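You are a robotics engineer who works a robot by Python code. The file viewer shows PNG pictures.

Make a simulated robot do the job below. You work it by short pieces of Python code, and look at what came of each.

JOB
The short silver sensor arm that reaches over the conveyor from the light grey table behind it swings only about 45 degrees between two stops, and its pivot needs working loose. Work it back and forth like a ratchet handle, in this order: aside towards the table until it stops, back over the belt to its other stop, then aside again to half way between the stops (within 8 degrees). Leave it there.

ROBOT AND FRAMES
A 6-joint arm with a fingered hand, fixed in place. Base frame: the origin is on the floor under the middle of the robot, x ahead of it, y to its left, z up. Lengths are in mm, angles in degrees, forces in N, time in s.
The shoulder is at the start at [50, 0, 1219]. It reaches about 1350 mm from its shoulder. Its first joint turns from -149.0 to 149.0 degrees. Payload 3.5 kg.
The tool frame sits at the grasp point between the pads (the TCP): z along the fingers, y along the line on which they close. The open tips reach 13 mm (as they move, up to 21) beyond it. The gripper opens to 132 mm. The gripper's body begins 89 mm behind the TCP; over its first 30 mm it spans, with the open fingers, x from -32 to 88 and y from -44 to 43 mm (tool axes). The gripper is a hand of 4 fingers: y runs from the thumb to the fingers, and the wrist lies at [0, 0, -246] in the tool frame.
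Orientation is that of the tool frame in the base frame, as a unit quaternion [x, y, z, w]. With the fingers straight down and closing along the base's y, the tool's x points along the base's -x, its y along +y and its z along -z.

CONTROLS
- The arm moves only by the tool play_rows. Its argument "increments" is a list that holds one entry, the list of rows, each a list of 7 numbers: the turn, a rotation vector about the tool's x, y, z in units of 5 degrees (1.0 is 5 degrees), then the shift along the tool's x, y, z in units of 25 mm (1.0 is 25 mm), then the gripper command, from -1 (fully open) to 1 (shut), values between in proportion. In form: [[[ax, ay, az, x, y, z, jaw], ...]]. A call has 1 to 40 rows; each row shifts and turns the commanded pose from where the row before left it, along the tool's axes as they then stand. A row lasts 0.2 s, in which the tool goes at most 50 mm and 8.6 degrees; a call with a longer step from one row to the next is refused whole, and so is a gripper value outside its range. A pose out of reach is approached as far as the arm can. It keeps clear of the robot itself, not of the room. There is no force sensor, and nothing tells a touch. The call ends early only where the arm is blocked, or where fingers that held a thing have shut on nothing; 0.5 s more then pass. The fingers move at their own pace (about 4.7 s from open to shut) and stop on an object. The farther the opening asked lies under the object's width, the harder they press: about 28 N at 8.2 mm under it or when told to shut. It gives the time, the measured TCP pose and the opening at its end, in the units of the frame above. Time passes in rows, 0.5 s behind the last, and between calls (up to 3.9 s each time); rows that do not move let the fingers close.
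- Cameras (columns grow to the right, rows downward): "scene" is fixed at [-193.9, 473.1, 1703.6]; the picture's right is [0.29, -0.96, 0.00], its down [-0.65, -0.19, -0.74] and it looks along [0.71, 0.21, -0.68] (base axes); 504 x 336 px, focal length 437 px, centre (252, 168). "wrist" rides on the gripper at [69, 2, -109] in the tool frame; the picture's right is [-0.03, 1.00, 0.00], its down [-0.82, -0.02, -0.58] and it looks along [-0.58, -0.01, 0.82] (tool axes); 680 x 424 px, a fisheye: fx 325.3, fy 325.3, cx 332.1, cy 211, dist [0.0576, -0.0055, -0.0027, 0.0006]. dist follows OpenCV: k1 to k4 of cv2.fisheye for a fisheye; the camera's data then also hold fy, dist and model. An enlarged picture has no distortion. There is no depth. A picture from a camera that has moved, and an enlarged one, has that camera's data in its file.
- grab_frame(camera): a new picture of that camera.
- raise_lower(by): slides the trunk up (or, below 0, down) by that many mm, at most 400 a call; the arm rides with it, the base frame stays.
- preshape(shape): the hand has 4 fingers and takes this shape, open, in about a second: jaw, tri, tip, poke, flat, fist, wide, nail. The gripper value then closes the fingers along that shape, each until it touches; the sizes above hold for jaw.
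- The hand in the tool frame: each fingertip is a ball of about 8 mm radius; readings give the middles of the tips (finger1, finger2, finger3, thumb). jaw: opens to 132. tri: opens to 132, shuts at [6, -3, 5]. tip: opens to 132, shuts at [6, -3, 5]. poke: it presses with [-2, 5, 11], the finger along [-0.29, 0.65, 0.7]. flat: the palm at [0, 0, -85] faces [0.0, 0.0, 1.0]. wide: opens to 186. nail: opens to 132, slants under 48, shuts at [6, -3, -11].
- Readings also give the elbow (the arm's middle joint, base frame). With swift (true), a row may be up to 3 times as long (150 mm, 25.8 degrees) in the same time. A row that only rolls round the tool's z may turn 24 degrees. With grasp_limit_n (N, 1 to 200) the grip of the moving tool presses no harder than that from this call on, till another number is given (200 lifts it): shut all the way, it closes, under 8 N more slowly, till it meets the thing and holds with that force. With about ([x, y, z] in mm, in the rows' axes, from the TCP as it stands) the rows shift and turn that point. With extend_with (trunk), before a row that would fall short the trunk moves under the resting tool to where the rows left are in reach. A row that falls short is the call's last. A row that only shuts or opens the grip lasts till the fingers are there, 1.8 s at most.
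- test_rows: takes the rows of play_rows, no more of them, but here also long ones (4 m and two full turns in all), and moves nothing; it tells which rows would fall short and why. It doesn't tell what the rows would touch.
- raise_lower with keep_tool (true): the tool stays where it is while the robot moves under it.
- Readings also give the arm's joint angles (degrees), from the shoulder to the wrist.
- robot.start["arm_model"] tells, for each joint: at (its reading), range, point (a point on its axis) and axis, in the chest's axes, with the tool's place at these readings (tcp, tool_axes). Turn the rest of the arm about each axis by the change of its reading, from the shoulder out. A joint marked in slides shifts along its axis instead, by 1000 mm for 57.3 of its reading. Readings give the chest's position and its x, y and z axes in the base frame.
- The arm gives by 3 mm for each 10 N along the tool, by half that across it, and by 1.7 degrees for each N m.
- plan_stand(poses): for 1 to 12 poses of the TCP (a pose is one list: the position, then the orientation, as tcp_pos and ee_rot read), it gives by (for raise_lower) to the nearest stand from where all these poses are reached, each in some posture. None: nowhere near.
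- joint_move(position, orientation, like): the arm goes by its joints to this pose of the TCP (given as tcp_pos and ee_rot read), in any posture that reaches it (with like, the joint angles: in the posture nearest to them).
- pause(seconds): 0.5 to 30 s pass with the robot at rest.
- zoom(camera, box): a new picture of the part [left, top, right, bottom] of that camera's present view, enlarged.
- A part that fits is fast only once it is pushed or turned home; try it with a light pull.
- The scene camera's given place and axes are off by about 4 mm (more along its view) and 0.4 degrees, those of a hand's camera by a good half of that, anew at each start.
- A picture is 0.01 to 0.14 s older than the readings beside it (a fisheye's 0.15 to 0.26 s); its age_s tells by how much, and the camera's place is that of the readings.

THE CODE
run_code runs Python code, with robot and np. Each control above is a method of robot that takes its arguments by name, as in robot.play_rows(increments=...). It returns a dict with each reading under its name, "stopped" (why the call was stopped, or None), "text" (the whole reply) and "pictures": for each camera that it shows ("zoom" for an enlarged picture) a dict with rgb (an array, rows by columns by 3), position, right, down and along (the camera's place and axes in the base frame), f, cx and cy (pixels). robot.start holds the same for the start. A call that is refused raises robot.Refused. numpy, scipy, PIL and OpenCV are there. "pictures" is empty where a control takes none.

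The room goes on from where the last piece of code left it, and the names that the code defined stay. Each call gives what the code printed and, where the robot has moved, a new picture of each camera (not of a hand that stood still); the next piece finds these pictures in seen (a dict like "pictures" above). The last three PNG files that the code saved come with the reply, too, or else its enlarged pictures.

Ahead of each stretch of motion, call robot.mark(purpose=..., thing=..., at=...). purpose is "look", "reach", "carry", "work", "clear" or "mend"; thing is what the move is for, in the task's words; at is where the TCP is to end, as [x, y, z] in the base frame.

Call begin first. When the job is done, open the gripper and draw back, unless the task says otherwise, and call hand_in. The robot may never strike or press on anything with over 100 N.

Request:
begin()

```text
The code runs in /workdir/runs/start0.
t: 0.0
tcp_pos: [938.9, 217.7, 971.8]
ee_rot: [0.0, 1.0, 0.0, 0.001]
grip_width: 131.7
shape: jaw
fingertips: [[18.0, 73.0, 4.8], [-17.9, 74.2, 5.1], [-18.1, -74.2, 5.2], [18.0, -74.1, 5.3]]
joint angles: [-13.8, 0.0, 10.4, 14.6, 0.0, -90.0, -76.2]
elbow: [841.9, 195.3, 1219.7]
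trunk travel left (down, up): [-884.0, 86.0]
chest position: [-0.0, 0.9, 1218.7]
chest axes: [[1.0, 0.0, 0.0], [0.0, 1.0, 0.0], [0.0, 0.0, 1.0]]
at 0 s; pictures: scene, wrist
```

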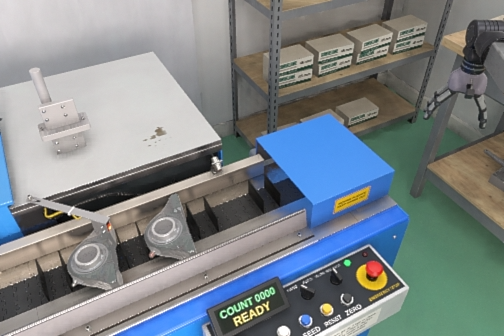

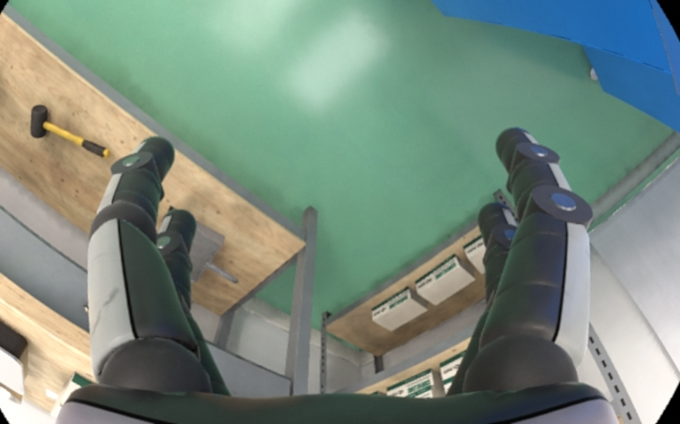

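```python
import json
from PIL import Image
s=robot.start
for k,v in s.items():
    if k!='pictures': print(k, v)
for c,p in s['pictures'].items():
    print(c,{k:v for k,v in p.items() if k!='rgb'})
z1=robot.zoom(camera='scene',box=[0,150,150,290])
z2=robot.zoom(camera='scene',box=[10,180,94,236])
z3=robot.zoom(camera='scene',box=[60,195,144,251])
for i,z in enumerate([z1,z2,z3]):
    p=z['pictures']['zoom']; print({k:v for k,v in p.items() if k!='rgb'}, p['rgb'].shape)
    Image.fromarray(p['rgb']).save(f'z{i}.png')
```

```text
stopped None
text t: 0.0
tcp_pos: [938.9, 217.7, 971.8]
ee_rot: [0.0, 1.0, 0.0, 0.001]
grip_width: 131.7
shape: jaw
fingertips: [[18.0, 73.0, 4.8], [-17.9, 74.2, 5.1], [-18.1, -74.2, 5.2], [18.0, -74.1, 5.3]]
joint angles: [-13.8, 0.0, 10.4, 14.6, 0.0, -90.0, -76.2]
elbow: [841.9, 195.3, 1219.7]
trunk travel left (down, up): [-884.0, 86.0]
chest position: [-0.0, 0.9, 1218.7]
chest axes: [[1.0, 0.0, 0.0], [0.0, 1.0, 0.0], [0.0, 0.0, 1.0]]
t 0.0
tcp_pos [938.9, 217.7, 971.8]
ee_rot [0.0, 1.0, 0.0, 0.001]
grip_width 131.7
shape jaw
fingertips [[18.0, 73.0, 4.8], [-17.9, 74.2, 5.1], [-18.1, -74.2, 5.2], [18.0, -74.1, 5.3]]
joint angles [-13.8, 0.0, 10.4, 14.6, 0.0, -90.0, -76.2]
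elbow [841.9, 195.3, 1219.7]
trunk travel left (down, up) [-884.0, 86.0]
chest position [-0.0, 0.9, 1218.7]
chest axes [[1.0, 0.0, 0.0], [0.0, 1.0, 0.0], [0.0, 0.0, 1.0]]
arm_model {'at': [-13.8, 0.0, 10.36, 14.58, -0.01, -90.0, -76.2], 'range': [[-147.0, 147.0], [0.0, 0.0], [0.0, 18.0], [0.0, 18.0], [-164.0, 164.0], [-115.0, 115.0], [-172.0, 172.0]], 'point': [[50.0, 0.0, -110.0], [50.0, 0.0, 0.0], [575.2, 129.0, 0.0], [841.8, 194.5, 0.0], [841.8, 194.5, 0.0], [938.9, 218.4, 0.0], [938.9, 218.4, -65.0]], 'axis': [[0.0, 0.0, -1.0], [0.0, 0.0, 0.0], [0.9711, 0.2386, 0.0], [0.9711, 0.2386, 0.0], [0.9711, 0.2386, 0.0], [0.2386, -0.9711, 0.0001], [0.0, -0.0001, -1.0]], 'slides': [False, False, True, True, False, False, False], 'tcp': [938.9, 218.3, -246.3], 'tool_axes': [[-1.0, 0.0, 0.0], [0.0, 1.0, -0.0001], [0.0, -0.0001, -1.0]]}
scene {'position': array([-193.9,  473.1, 1703.6]), 'right': array([ 0.2863, -0.9581,  0.    ]), 'down': array([-0.6478, -0.1936, -0.7368]), 'along': array([ 0.7059,  0.211 , -0.6761]), 'f': 437.2, 'cx': 252.0, 'cy': 168.0, 'age_s': 0.086}
wrist {'position': array([ 870.1,  220.4, 1081.8]), 'right': array([ 0.0256,  0.9997, -0.0033]), 'down': array([ 0.8163, -0.019 ,  0.5773]), 'along': array([ 0.5771, -0.0174, -0.8165]), 'f': 325.3, 'cx': 332.1, 'cy': 211.0, 'fy': 325.3, 'dist': array([ 0.0576, -0.0055, -0.0027,  0.0006]), 'model': 'fisheye', 'age_s': 0.246}
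{'position': array([-193.9,  473.1, 1703.6]), 'right': array([ 0.2863, -0.9581,  0.    ]), 'down': array([-0.6478, -0.1936, -0.7368]), 'along': array([ 0.7059,  0.211 , -0.6761]), 'f': 1049.4, 'cx': 604.8, 'cy': 43.2, 'age_s': 0.086} (336, 504, 3)
{'position': array([-193.9,  473.1, 1703.6]), 'right': array([ 0.2863, -0.9581,  0.    ]), 'down': array([-0.6478, -0.1936, -0.7368]), 'along': array([ 0.7059,  0.211 , -0.6761]), 'f': 2623.5, 'cx': 1452.0, 'cy': -72.0, 'age_s': 0.086} (336, 504, 3)
{'position': array([-193.9,  473.1, 1703.6]), 'right': array([ 0.2863, -0.9581,  0.    ]), 'down': array([-0.6478, -0.1936, -0.7368]), 'along': array([ 0.7059,  0.211 , -0.6761]), 'f': 2623.5, 'cx': 1152.0, 'cy': -162.0, 'age_s': 0.086} (336, 504, 3)
at 0 s; pictures: z0.png, z1.png, z2.png
```

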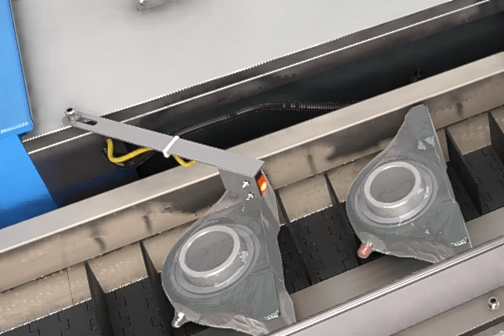

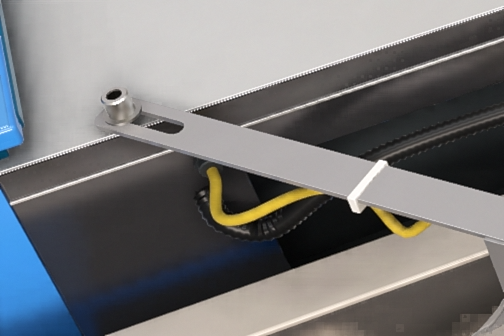

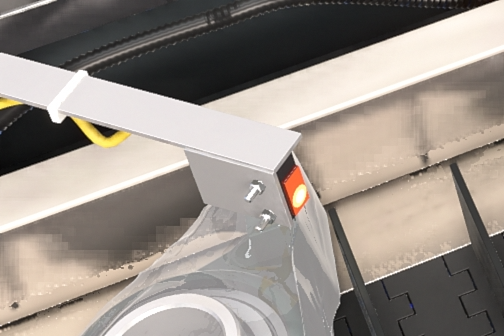

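```python
def mosaic(l,t,r,b,k=4):
    # k: magnification
    w,h=504/k,336/k
    nx=int(np.ceil((r-l)/w)); ny=int(np.ceil((b-t)/h))
    out=np.zeros((ny*336,nx*504,3),np.uint8)
    for i in range(nx):
        for j in range(ny):
            z=robot.zoom(camera='scene',box=[l+i*w,t+j*h,l+(i+1)*w,t+(j+1)*h])['pictures']['zoom']
            out[j*336:(j+1)*336,i*504:(i+1)*504]=z['rgb']
    return out
m=mosaic(0,0,504,336,4)
Image.fromarray(m).save('full.png')
m2=mosaic(0,168,252,336,6)
Image.fromarray(m2).save('part.png')
```

```text
at 0 s; pictures: part.png
```

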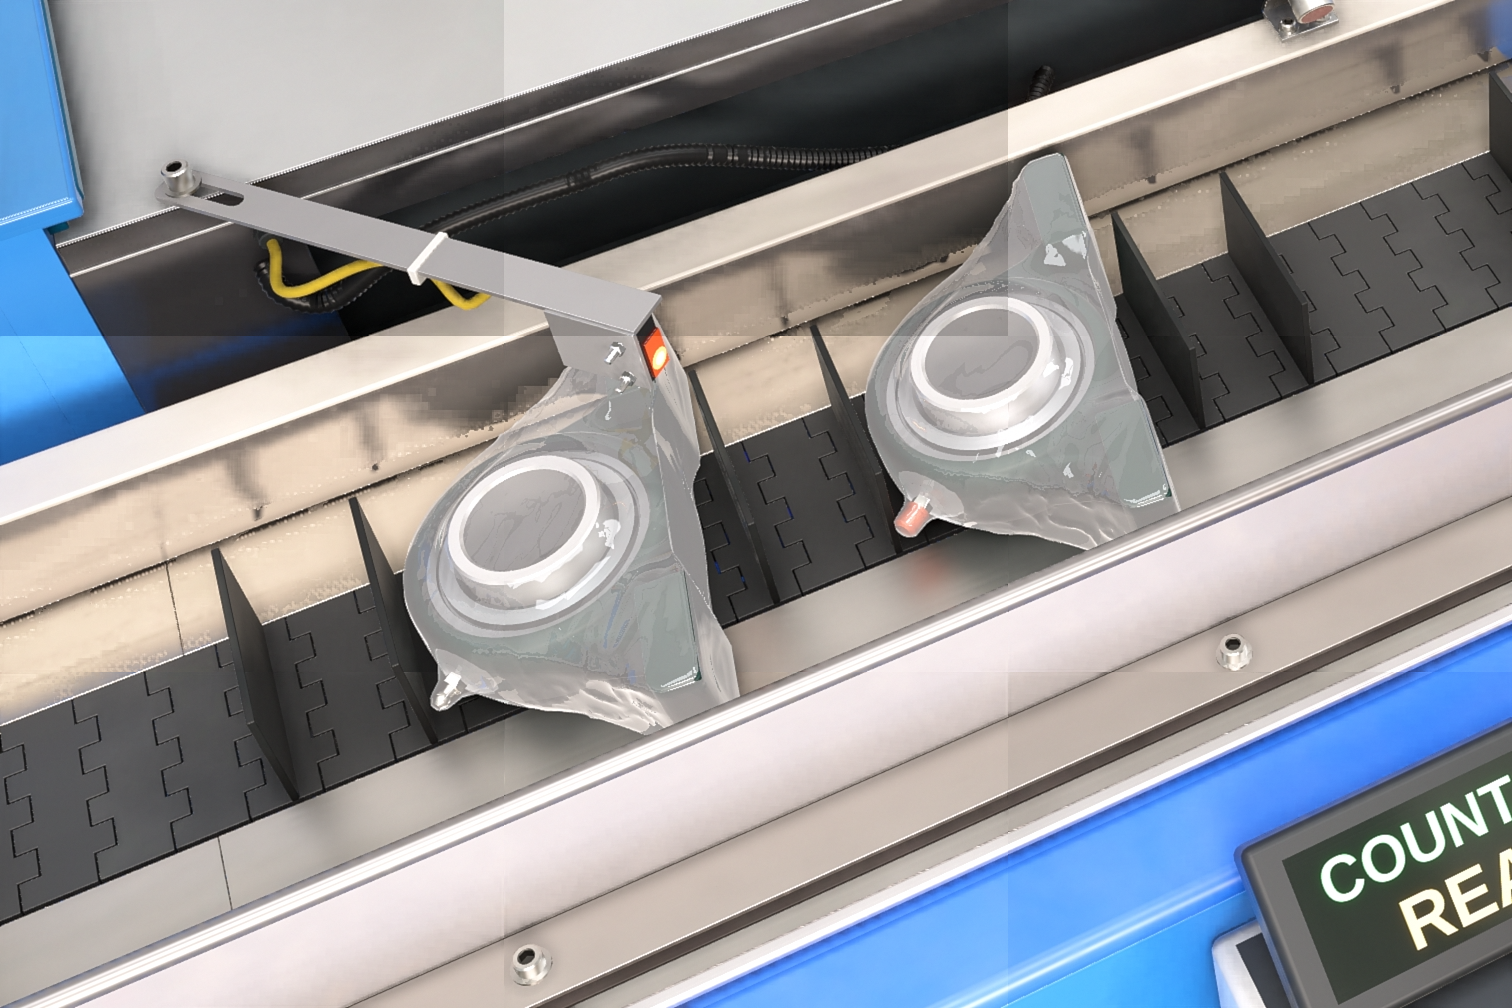

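View /workdir/runs/start0/full.png

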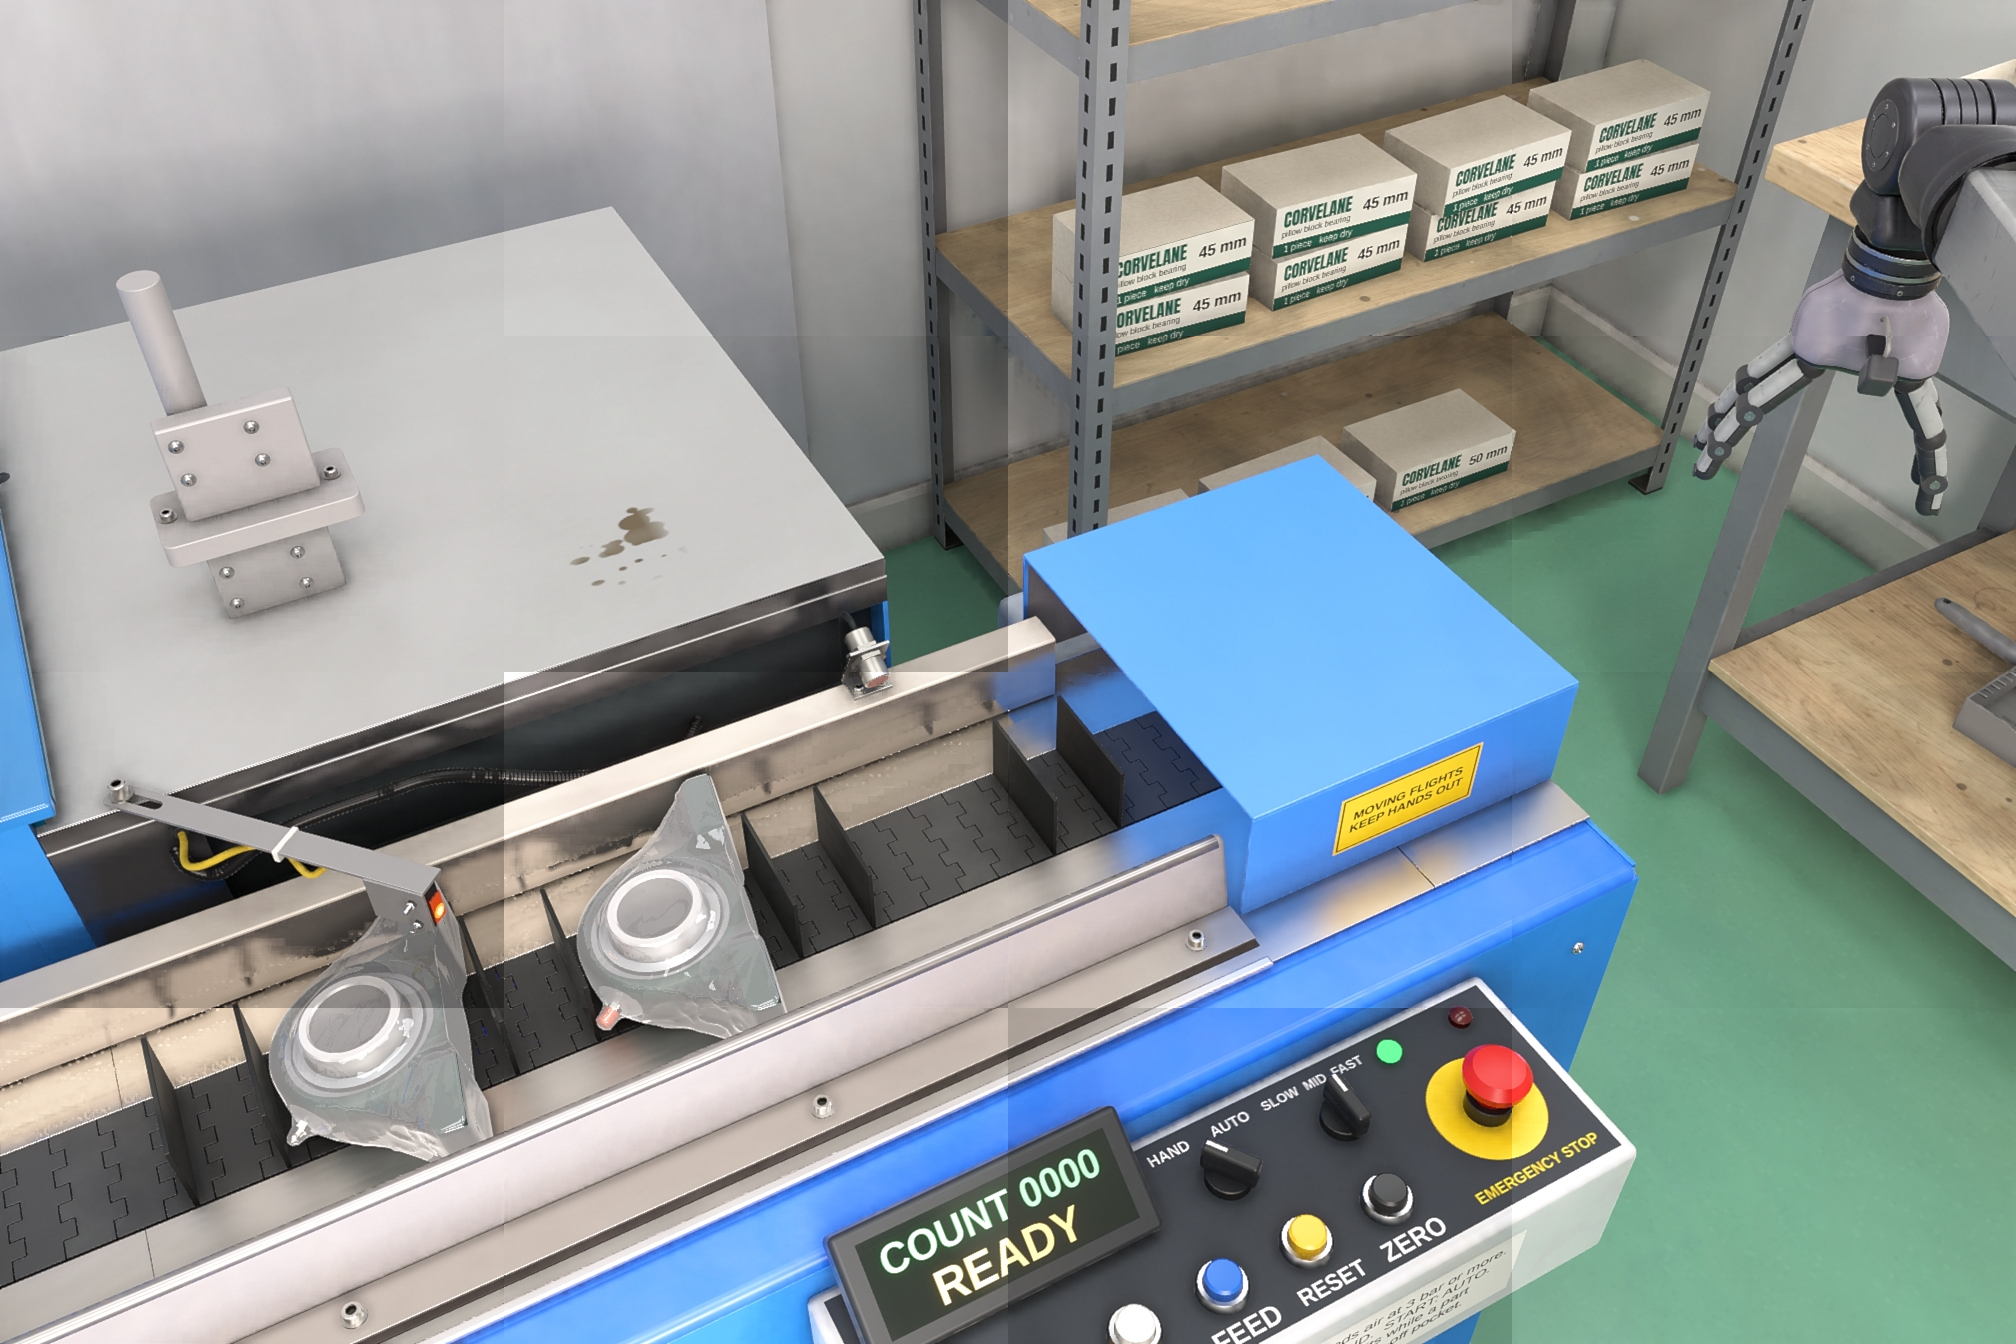

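```python
import cv2
from scipy.spatial.transform import Rotation as Rot
np.set_printoptions(precision=2,suppress=True)
SC=robot.start['pictures']['scene']; W0=robot.start['pictures']['wrist']
def ray(p,u,v):
    if p.get('model')=='fisheye':
        x=(u-p['cx'])/p['f']; y=(v-p['cy'])/p['fy']; td=np.hypot(x,y); k=p['dist']; th=td
        for _ in range(20):
            th-= (th*(1+k[0]*th**2+k[1]*th**4+k[2]*th**6+k[3]*th**8)-td)/(1+3*k[0]*th**2+5*k[1]*th**4+7*k[2]*th**6+9*k[3]*th**8)
        d=np.array([np.sin(th)*x/td,np.sin(th)*y/td,np.cos(th)])
    else:
        d=np.array([(u-p['cx'])/p['f'],(v-p['cy'])/p['f'],1.])
    d=d[0]*np.array(p['right'])+d[1]*np.array(p['down'])+d[2]*np.array(p['along'])
    return np.array(p['position'],float),d/np.linalg.norm(d)
def onz(p,u,v,z):
    o,d=ray(p,u,v); return o+d*(z-o[2])/d[2]
def proj(p,X):
    d=np.array(X,float)-p['position']; c=np.array([d@p['right'],d@p['down'],d@p['along']])
    if p.get('model')=='fisheye':
        r=np.hypot(c[0],c[1]); th=np.arctan2(r,c[2]); k=p['dist']; td=th*(1+k[0]*th**2+k[1]*th**4+k[2]*th**6+k[3]*th**8)
        return np.array([p['cx']+p['f']*td*c[0]/r,p['cy']+p['fy']*td*c[1]/r])
    return np.array([p['cx']+p['f']*c[0]/c[2],p['cy']+p['f']*c[1]/c[2]])
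def tri(*rays):
    A=np.zeros((3,3));b=np.zeros(3)
    for o,d in rays:
        M=np.eye(3)-np.outer(d,d);A+=M;b+=M@o
    X=np.linalg.solve(A,b)
    return X,[np.linalg.norm(np.cross(X-o,d)) for o,d in rays]
pts={'pivot':(119,795),'tipA':(441,871),'tipB':(424,896),'tab_fr':(885,560),'tab_br':(612,207),'tab_fl':(38,835),'hood1':(1025,555),'hood2':(1317,456),'hood3':(1578,682),'hood4':(1253,818),'post':(138,280),'estop':(1497,1070),'basecorner':(1636,865)}
for z in (800,900,1000):
    print(z)
    for k,(u,v) in pts.items(): print('  ',k,onz(SC,u/4,v/4,z))
print('floor',onz(SC,945/4,548/4,0),onz(SC,1645/4,493/4,0),onz(SC,1660/4,793/4,0))
z=robot.zoom(camera='wrist',box=[420,0,680,200])['pictures']['zoom']; WZ0=z
print({k:v for k,v in z.items() if k!='rgb'})
Image.fromarray(z['rgb']).save('z0.png')
```

```text
800
   pivot [ 445.14 1322.71  800.  ]
   tipA [ 447.42 1067.15  800.  ]
   tipB [ 424.53 1066.71  800.  ]
   tab_fr [850.99 890.89 800.  ]
   tab_br [1336.57 1375.28  800.  ]
   tab_fl [ 396.61 1351.96  800.  ]
   hood1 [890.21 782.52 800.  ]
   hood2 [1097.96  574.45  800.  ]
   hood3 [862.71 337.11 800.  ]
   hood4 [653.73 547.35 800.  ]
   post [1059.39 1765.93  800.  ]
   estop [489.89 364.98 800.  ]
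   basecorner [685.61 288.87 800.  ]
900
   pivot [ 374.42 1228.69  900.  ]
   tipA [ 376.45 1001.41  900.  ]
   tipB [ 356.09 1001.01  900.  ]
   tab_fr [735.35 844.65 900.  ]
   tab_br [1167.2  1275.43  900.  ]
   tab_fl [ 331.26 1254.7   900.  ]
   hood1 [770.24 748.28 900.  ]
   hood2 [954.99 563.23 900.  ]
   hood3 [745.77 352.16 900.  ]
   hood4 [559.93 539.13 900.  ]
   post [ 920.69 1622.86  900.  ]
   estop [414.22 376.94 900.  ]
   basecorner [588.27 309.26 900.  ]
1000
   pivot [ 303.7  1134.66 1000.  ]
   tipA [ 305.47  935.67 1000.  ]
   tipB [ 287.65  935.32 1000.  ]
   tab_fr [ 619.72  798.42 1000.  ]
   tab_br [ 997.82 1175.59 1000.  ]
   tab_fl [ 265.91 1157.43 1000.  ]
   hood1 [ 650.26  714.04 1000.  ]
   hood2 [ 812.02  552.01 1000.  ]
   hood3 [ 628.84  367.21 1000.  ]
   hood4 [ 466.12  530.92 1000.  ]
   post [ 781.99 1479.78 1000.  ]
   estop [ 338.54  388.91 1000.  ]
   basecorner [ 490.94  329.65 1000.  ]
floor [1831.01 1181.03    0.  ] [2291.92  137.95    0.  ] [1605.16   99.14    0.  ]
{'position': array([ 870.1,  220.4, 1081.8]), 'right': array([ 0.03,  1.  , -0.  ]), 'down': array([ 0.82, -0.02,  0.58]), 'along': array([ 0.58, -0.02, -0.82]), 'f': 322.3, 'cx': -11.3, 'cy': 691.0, 'age_s': 0.246}
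at 0 s; pictures: z0.png
```

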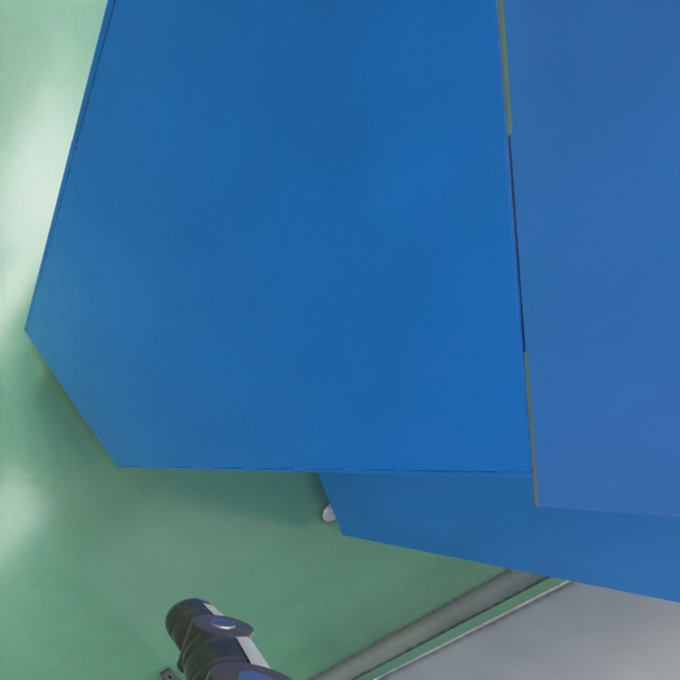

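```python
Image.fromarray(W0['rgb']).resize((2040,1272),Image.LANCZOS).save('w0.png')
z=robot.zoom(camera='wrist',box=[590,0,680,140])['pictures']['zoom']; WZ1=z
print({k:v for k,v in z.items() if k!='rgb'})
Image.fromarray(z['rgb']).save('z1.png')
```

```text
{'position': array([ 870.1,  220.4, 1081.8]), 'right': array([ 0.03,  1.  , -0.  ]), 'down': array([ 0.82, -0.02,  0.58]), 'along': array([ 0.58, -0.02, -0.82]), 'f': 362.9, 'cx': -98.4, 'cy': 778.1, 'age_s': 0.246}
at 0 s; pictures: z1.png
```

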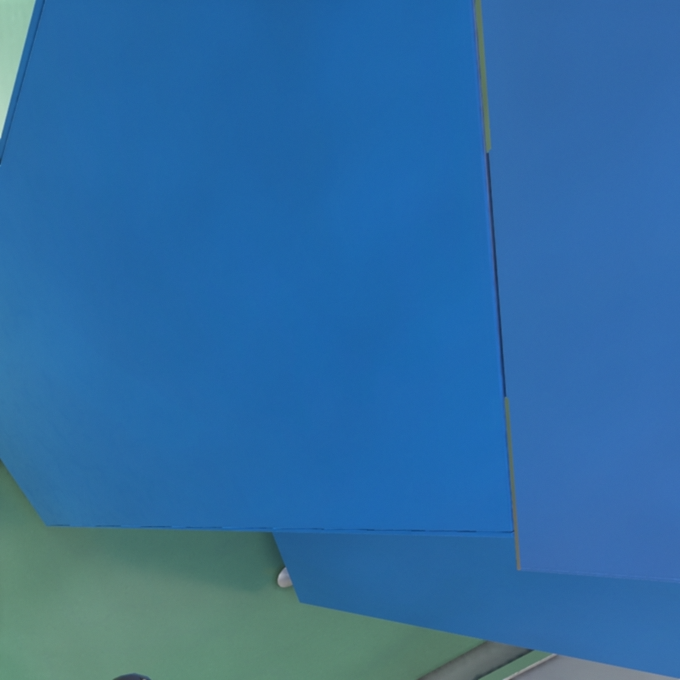

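```python
def vert_int(r_scene,r_w):
    (o1,d1),(o2,d2)=r_scene,r_w
    t=np.linalg.solve(np.array([d1[:2],-d2[:2]]).T,(o2-o1)[:2])
    return o1+d1*t[0],o2+d2*t[1]
for uv in [(538,506),(679,516)]:
    print(vert_int(ray(SC,1317/4,456/4),ray(WZ0,*uv)))
for uv in [(26,331),(118,466),(342,535)]:
    print(onz(WZ0,*uv,0),onz(WZ0,*uv,80))
for z in (840,860,880,900,920):
    print(z, onz(SC,1636/4,865/4,z),onz(SC,1550/4,783/4,z), onz(SC,1242/4,912/4,z))
```

```text
(array([900.45, 558.95, 938.15]), array([900.45, 558.95, 851.72]))
(array([900.03, 558.92, 938.44]), array([900.03, 558.92, 901.44]))
[624.6  308.85   0.  ] [642.75 302.31  80.  ]
[885.61 572.12   0.  ] [884.46 546.11  80.  ]
[1076.77 1290.5     0.  ] [1061.48 1211.37   80.  ]
840 [646.67 297.03 840.  ] [706.32 355.75 840.  ] [534.24 535.58 840.  ]
860 [627.21 301.11 860.  ] [685.47 358.46 860.  ] [517.38 534.13 860.  ]
880 [607.74 305.18 880.  ] [664.62 361.18 880.  ] [500.51 532.69 880.  ]
900 [588.27 309.26 900.  ] [643.77 363.9  900.  ] [483.65 531.24 900.  ]
920 [568.81 313.34 920.  ] [622.92 366.62 920.  ] [466.79 529.79 920.  ]
at 0 s; pictures: none, as the robot has not moved
```

View /workdir/runs/start0/w0.png

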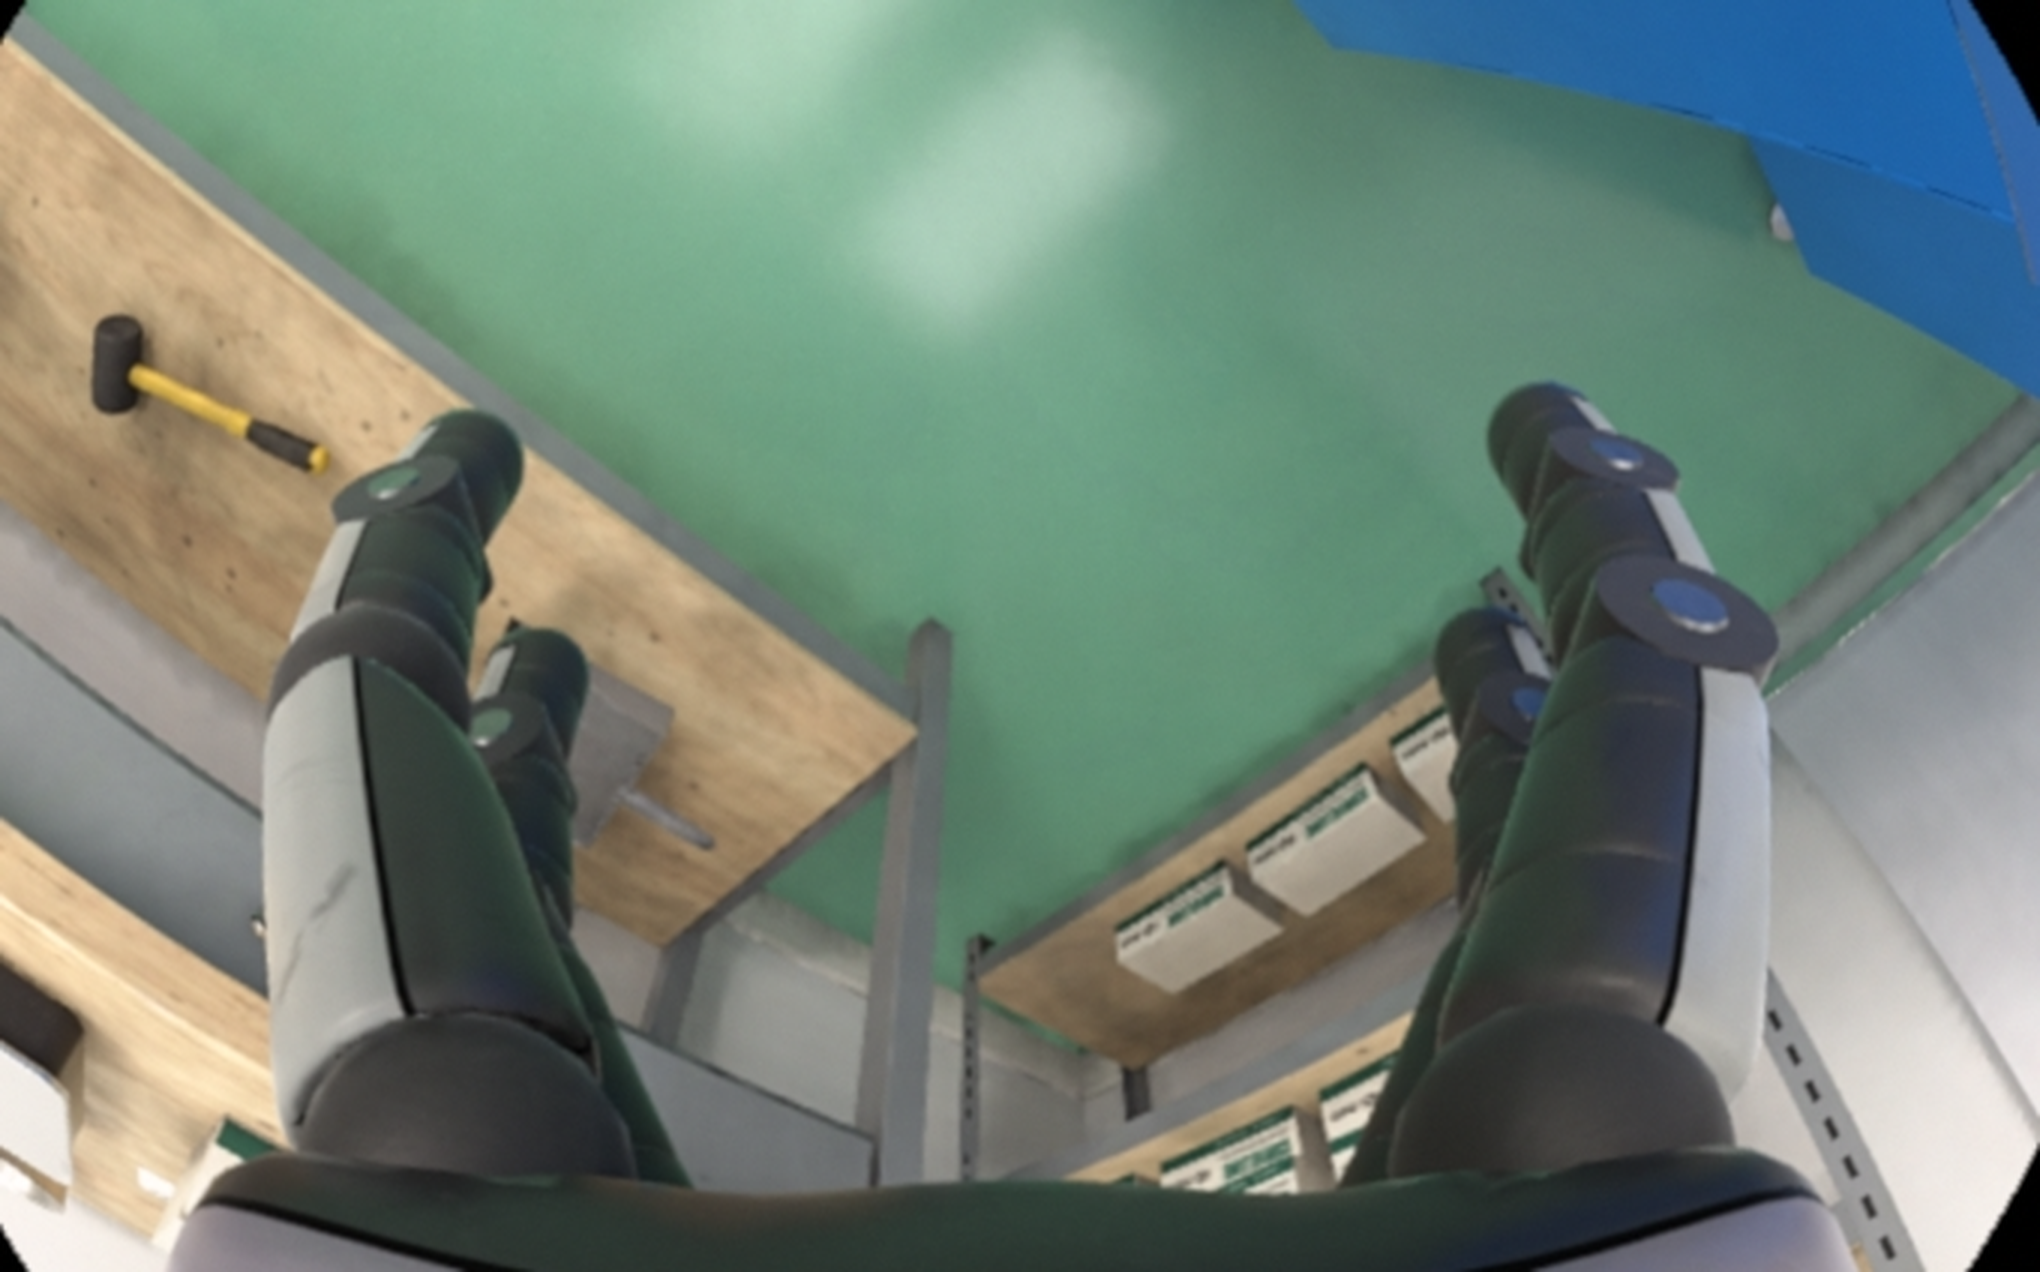

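```python
for uv in [(342,535),(679,602)]:
    print(vert_int(ray(SC,612/4,207/4),ray(WZ0,*uv)))
def P6(u,v): return (u/6,168+v/6)
for z in (950,960,970):
    print(z,[onz(SC,*P6(*q),z) for q in [(180,187),(661,297),(635,334)]])
def Rdown(yaw,lean=0):
    # yaw: CCW turn from the start orientation; lean: fingers lean toward tool -x
    return Rot.from_euler('z',yaw,degrees=True)*Rot.from_quat([0,1,0,0])*Rot.from_euler('y',-lean,degrees=True)
def rows_to(poses,p0,R0,jaws):
    rows=[];p=np.array(p0,float);R=R0
    for (q,Q),j in zip(poses,jaws):
        rv=(R.inv()*Q).as_rotvec(degrees=True)/5; d=R.inv().apply(np.array(q)-p)/25
        rows.append([*map(float,rv),*map(float,d),float(j)]);p=np.array(q,float);R=Q
    return rows
p0=np.array(s['tcp_pos']);R0=Rot.from_quat(s['ee_rot'])
print(robot.test_rows(increments=[rows_to([(p0+[0,0,20*i],R0) for i in range(1,5)],p0,R0,[-1]*4)])['text'])
print(robot.test_rows(increments=[rows_to([([700,700,972],Rdown(45)),([325,985,972],Rdown(90)),([400,995,972],Rdown(112)),([465,1038,972],Rdown(135)),([480,1050,972],Rdown(140))],p0,R0,[-1]*5)])['text'])
for lean in (0,10,15):
    print(robot.plan_stand(poses=[[325,985,955,*Rdown(90,lean).as_quat()],[475,1048,955,*Rdown(138,lean).as_quat()]])['text'])
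```

```text
(array([1061.86, 1213.34,  962.19]), array([1061.86, 1213.34,   78.  ]))
(array([1059.42, 1211.9 ,  963.63]), array([1059.42, 1211.9 ,  624.01]))
950 [array([ 338.07, 1180.24,  950.  ]), array([341.57, 969.1 , 950.  ]), array([322.62, 969.03, 950.  ])]
960 [array([ 331.02, 1170.85,  960.  ]), array([334.46, 962.52, 960.  ]), array([315.77, 962.45, 960.  ])]
970 [array([ 323.96, 1161.47,  970.  ]), array([327.36, 955.94, 970.  ]), array([308.91, 955.87, 970.  ])]
would fall short: row 1, 2, 3, 4 (row 1: the arm can't take that pose from this posture; short by 20.0 mm and 0.0 degrees; no clear posture reaches the last pose from here; with extend_with the robot looks for a place from which the rows are in reach)
fingertips at the last pose, as now bent (base frame): [[921.0, 292.0, 1048.0], [957.0, 292.0, 1048.0], [957.0, 144.0, 1048.0], [921.0, 144.0, 1048.0]]
would fall short: row 4, 5 (row 4: joint 2, 3 at its end (1 is at the shoulder); short by 9.0 mm and 3.0 degrees; no clear posture reaches the last pose from here; with extend_with the robot looks for a place from which the rows are in reach)
fingertips at the last pose, as now bent (base frame): [[446.0, 982.0, 969.0], [419.0, 1006.0, 969.0], [514.0, 1119.0, 969.0], [541.0, 1096.0, 969.0]]
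by: None
by: None
by: None
at 0 s; pictures: scene, wrist
```

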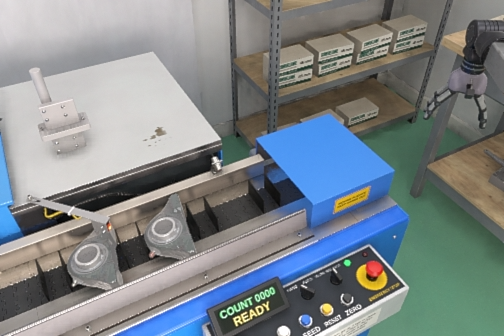

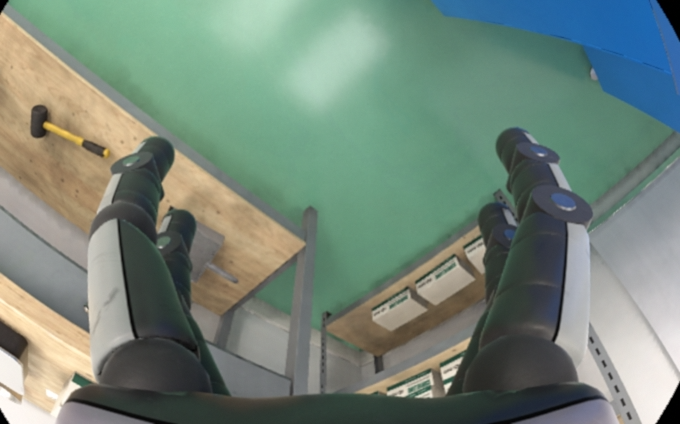

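```python
def show(r):
    print({k:r[k] for k in ('t','stopped','tcp_pos','ee_rot','grip_width','fingertips','joint angles','chest position') if k in r})
def prof(n,ramp=4):
    v=np.array([min(1,(i+.5)/ramp,(n-i-.5)/ramp) for i in range(n)]);return np.cumsum(v)/v.sum()
robot.mark(purpose='reach',thing='silver sensor arm',at=[400,887,1032])
r=robot.raise_lower(by=60);show(r)
p0=np.array(r['tcp_pos']);R0=Rdown(0)
tgt=np.array([400,887,p0[2]])
S=prof(24)
poses=[(p0+(tgt-p0)*a,Rdown(78*a)) for a in S]
rows=rows_to(poses,p0,R0,[-1+0.5*a for a in S])
t=robot.test_rows(increments=[rows]);print(t['text'])
if 'would fall short' not in t['text']:
    r=robot.play_rows(increments=[rows]);show(r)
    cp,cR=poses[-1]
```

```text
{'t': 1.2, 'stopped': None, 'tcp_pos': [939.3, 218.4, 1032.8], 'ee_rot': [0.0, 1.0, 0.0, 0.001], 'grip_width': 131.7, 'fingertips': [[18.0, 73.0, 4.8], [-17.9, 74.2, 5.1], [-18.1, -74.2, 5.2], [18.0, -74.1, 5.3]], 'joint angles': [-13.8, 0.0, 10.4, 14.6, 0.0, -90.0, -76.2], 'chest position': [-0.5, 0.8, 1278.9]}
every row is in reach
fingertips at the last pose, as now bent (base frame): [[323.0, 885.0, 1028.0], [331.0, 920.0, 1028.0], [476.0, 889.0, 1028.0], [468.0, 854.0, 1028.0]]
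{'t': 6.5, 'stopped': None, 'tcp_pos': [398.1, 885.6, 1032.8], 'ee_rot': [-0.627, 0.779, -0.001, -0.003], 'grip_width': 99.8, 'fingertips': [[17.3, 58.4, 5.7], [-18.1, 58.2, 5.8], [-17.4, -57.8, 6.8], [18.0, -56.6, 5.6]], 'joint angles': [-68.5, 0.0, 11.9, 15.3, 0.0, -90.3, -99.2], 'chest position': [-0.7, 0.6, 1278.4]}
at 6 s; pictures: scene, wrist
```

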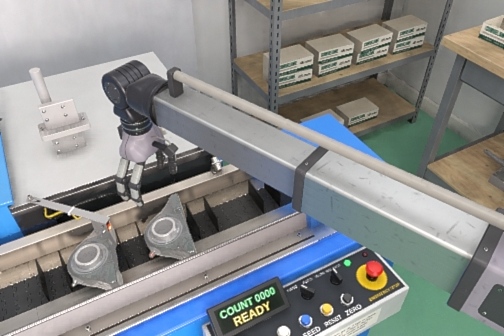

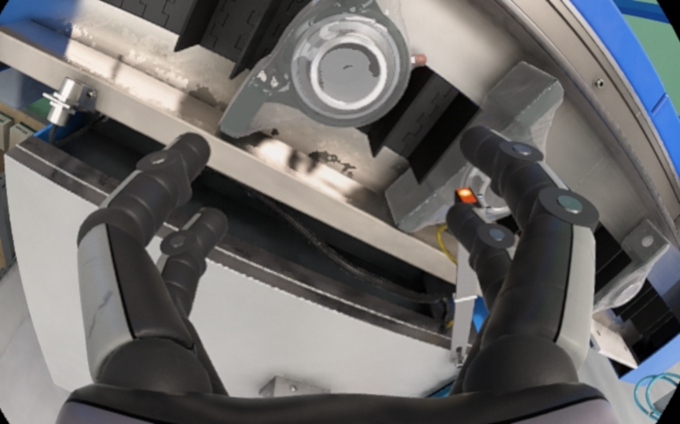

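```python
W1=seen['wrist']
def zm(cam,box,name):
    z=robot.zoom(camera=cam,box=box)['pictures']['zoom']
    print(name,{k:v for k,v in z.items() if k!='rgb'},z['rgb'].shape)
    Image.fromarray(z['rgb']).save(name+'.png');return z
A1=zm('wrist',[380,170,540,380],'a1')
A2=zm('wrist',[425,285,505,375],'a2')
A3=zm('wrist',[430,170,500,240],'a3')
```

```text
a1 {'position': array([ 384.2,  820.8, 1141.2]), 'right': array([-0.97,  0.24,  0.  ]), 'down': array([0.19, 0.8 , 0.57]), 'along': array([ 0.13,  0.56, -0.82]), 'f': 862.3, 'cx': -66.4, 'cy': 123.5, 'age_s': 0.236} (680, 680, 3)
a2 {'position': array([ 384.2,  820.8, 1141.2]), 'right': array([-0.97,  0.24,  0.  ]), 'down': array([0.19, 0.8 , 0.57]), 'along': array([ 0.13,  0.56, -0.82]), 'f': 1895.4, 'cx': -535.8, 'cy': -448.1, 'age_s': 0.236} (680, 680, 3)
a3 {'position': array([ 384.2,  820.8, 1141.2]), 'right': array([-0.97,  0.24,  0.  ]), 'down': array([0.19, 0.8 , 0.57]), 'along': array([ 0.13,  0.56, -0.82]), 'f': 2536.7, 'cx': -762.3, 'cy': 390.9, 'age_s': 0.236} (680, 680, 3)
at 6 s; pictures: a1.png, a2.png, a3.png
```

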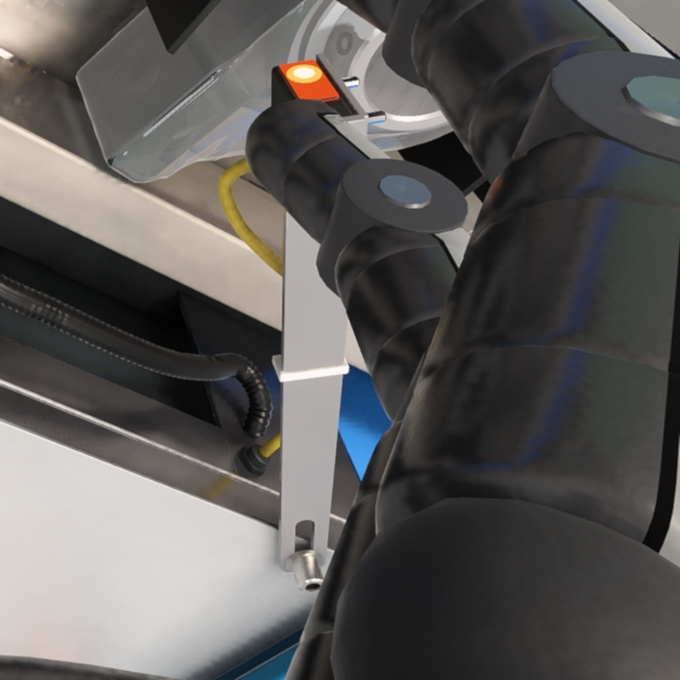

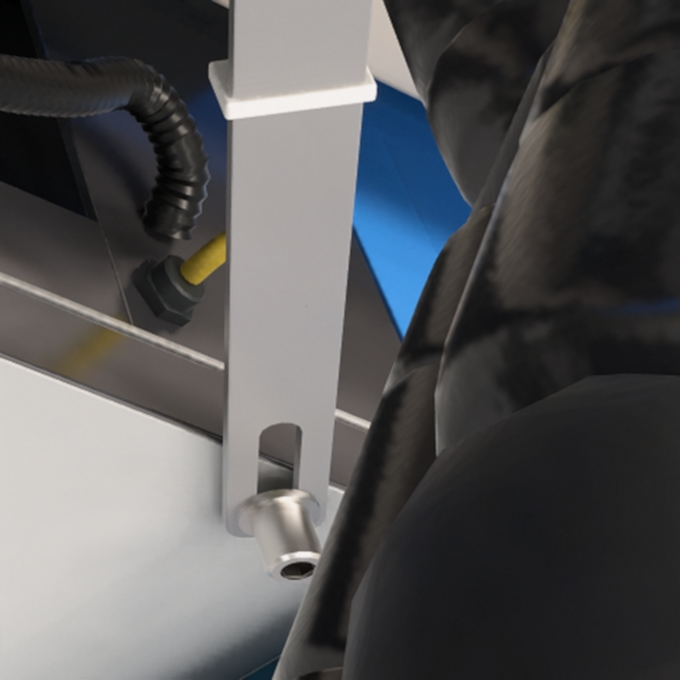

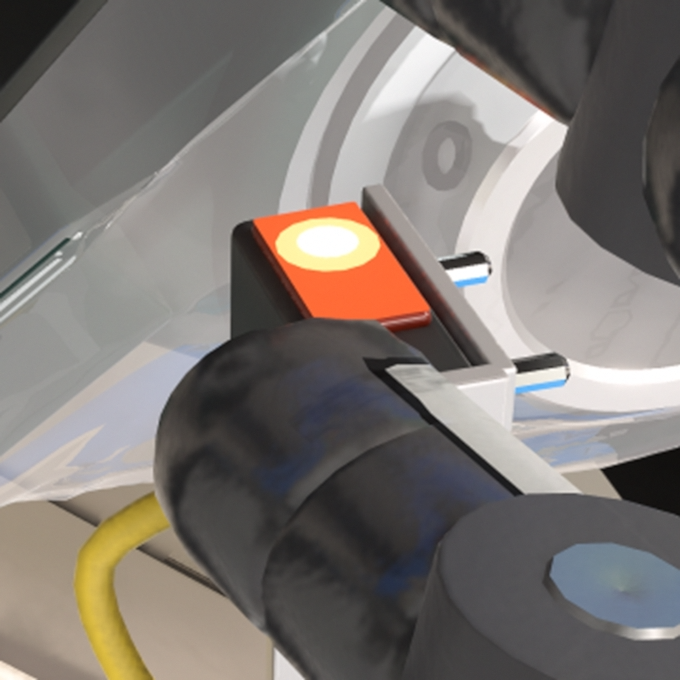

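```python
def zs(box,name,k=2):
    z=robot.zoom(camera='scene',box=box)['pictures']['zoom']
    Image.fromarray(z['rgb']).resize((504*k,336*k),Image.LANCZOS).save(name+'.png')
    z=dict(z);z['f']*=k;z['cx']*=k;z['cy']*=k
    return z
B1=zs([10,180,94,236],'b1',3)
B2=zs([60,195,144,251],'b2',3)
A4=zm('wrist',[190,190,470,380],'a4')
```

```text
a4 {'position': array([ 384.2,  820.8, 1141.2]), 'right': array([-0.97,  0.24,  0.  ]), 'down': array([0.19, 0.8 , 0.57]), 'along': array([ 0.13,  0.56, -0.82]), 'f': 688.4, 'cx': 345.5, 'cy': 157.8, 'age_s': 0.236} (680, 680, 3)
at 6 s; pictures: b1.png, b2.png, a4.png
```

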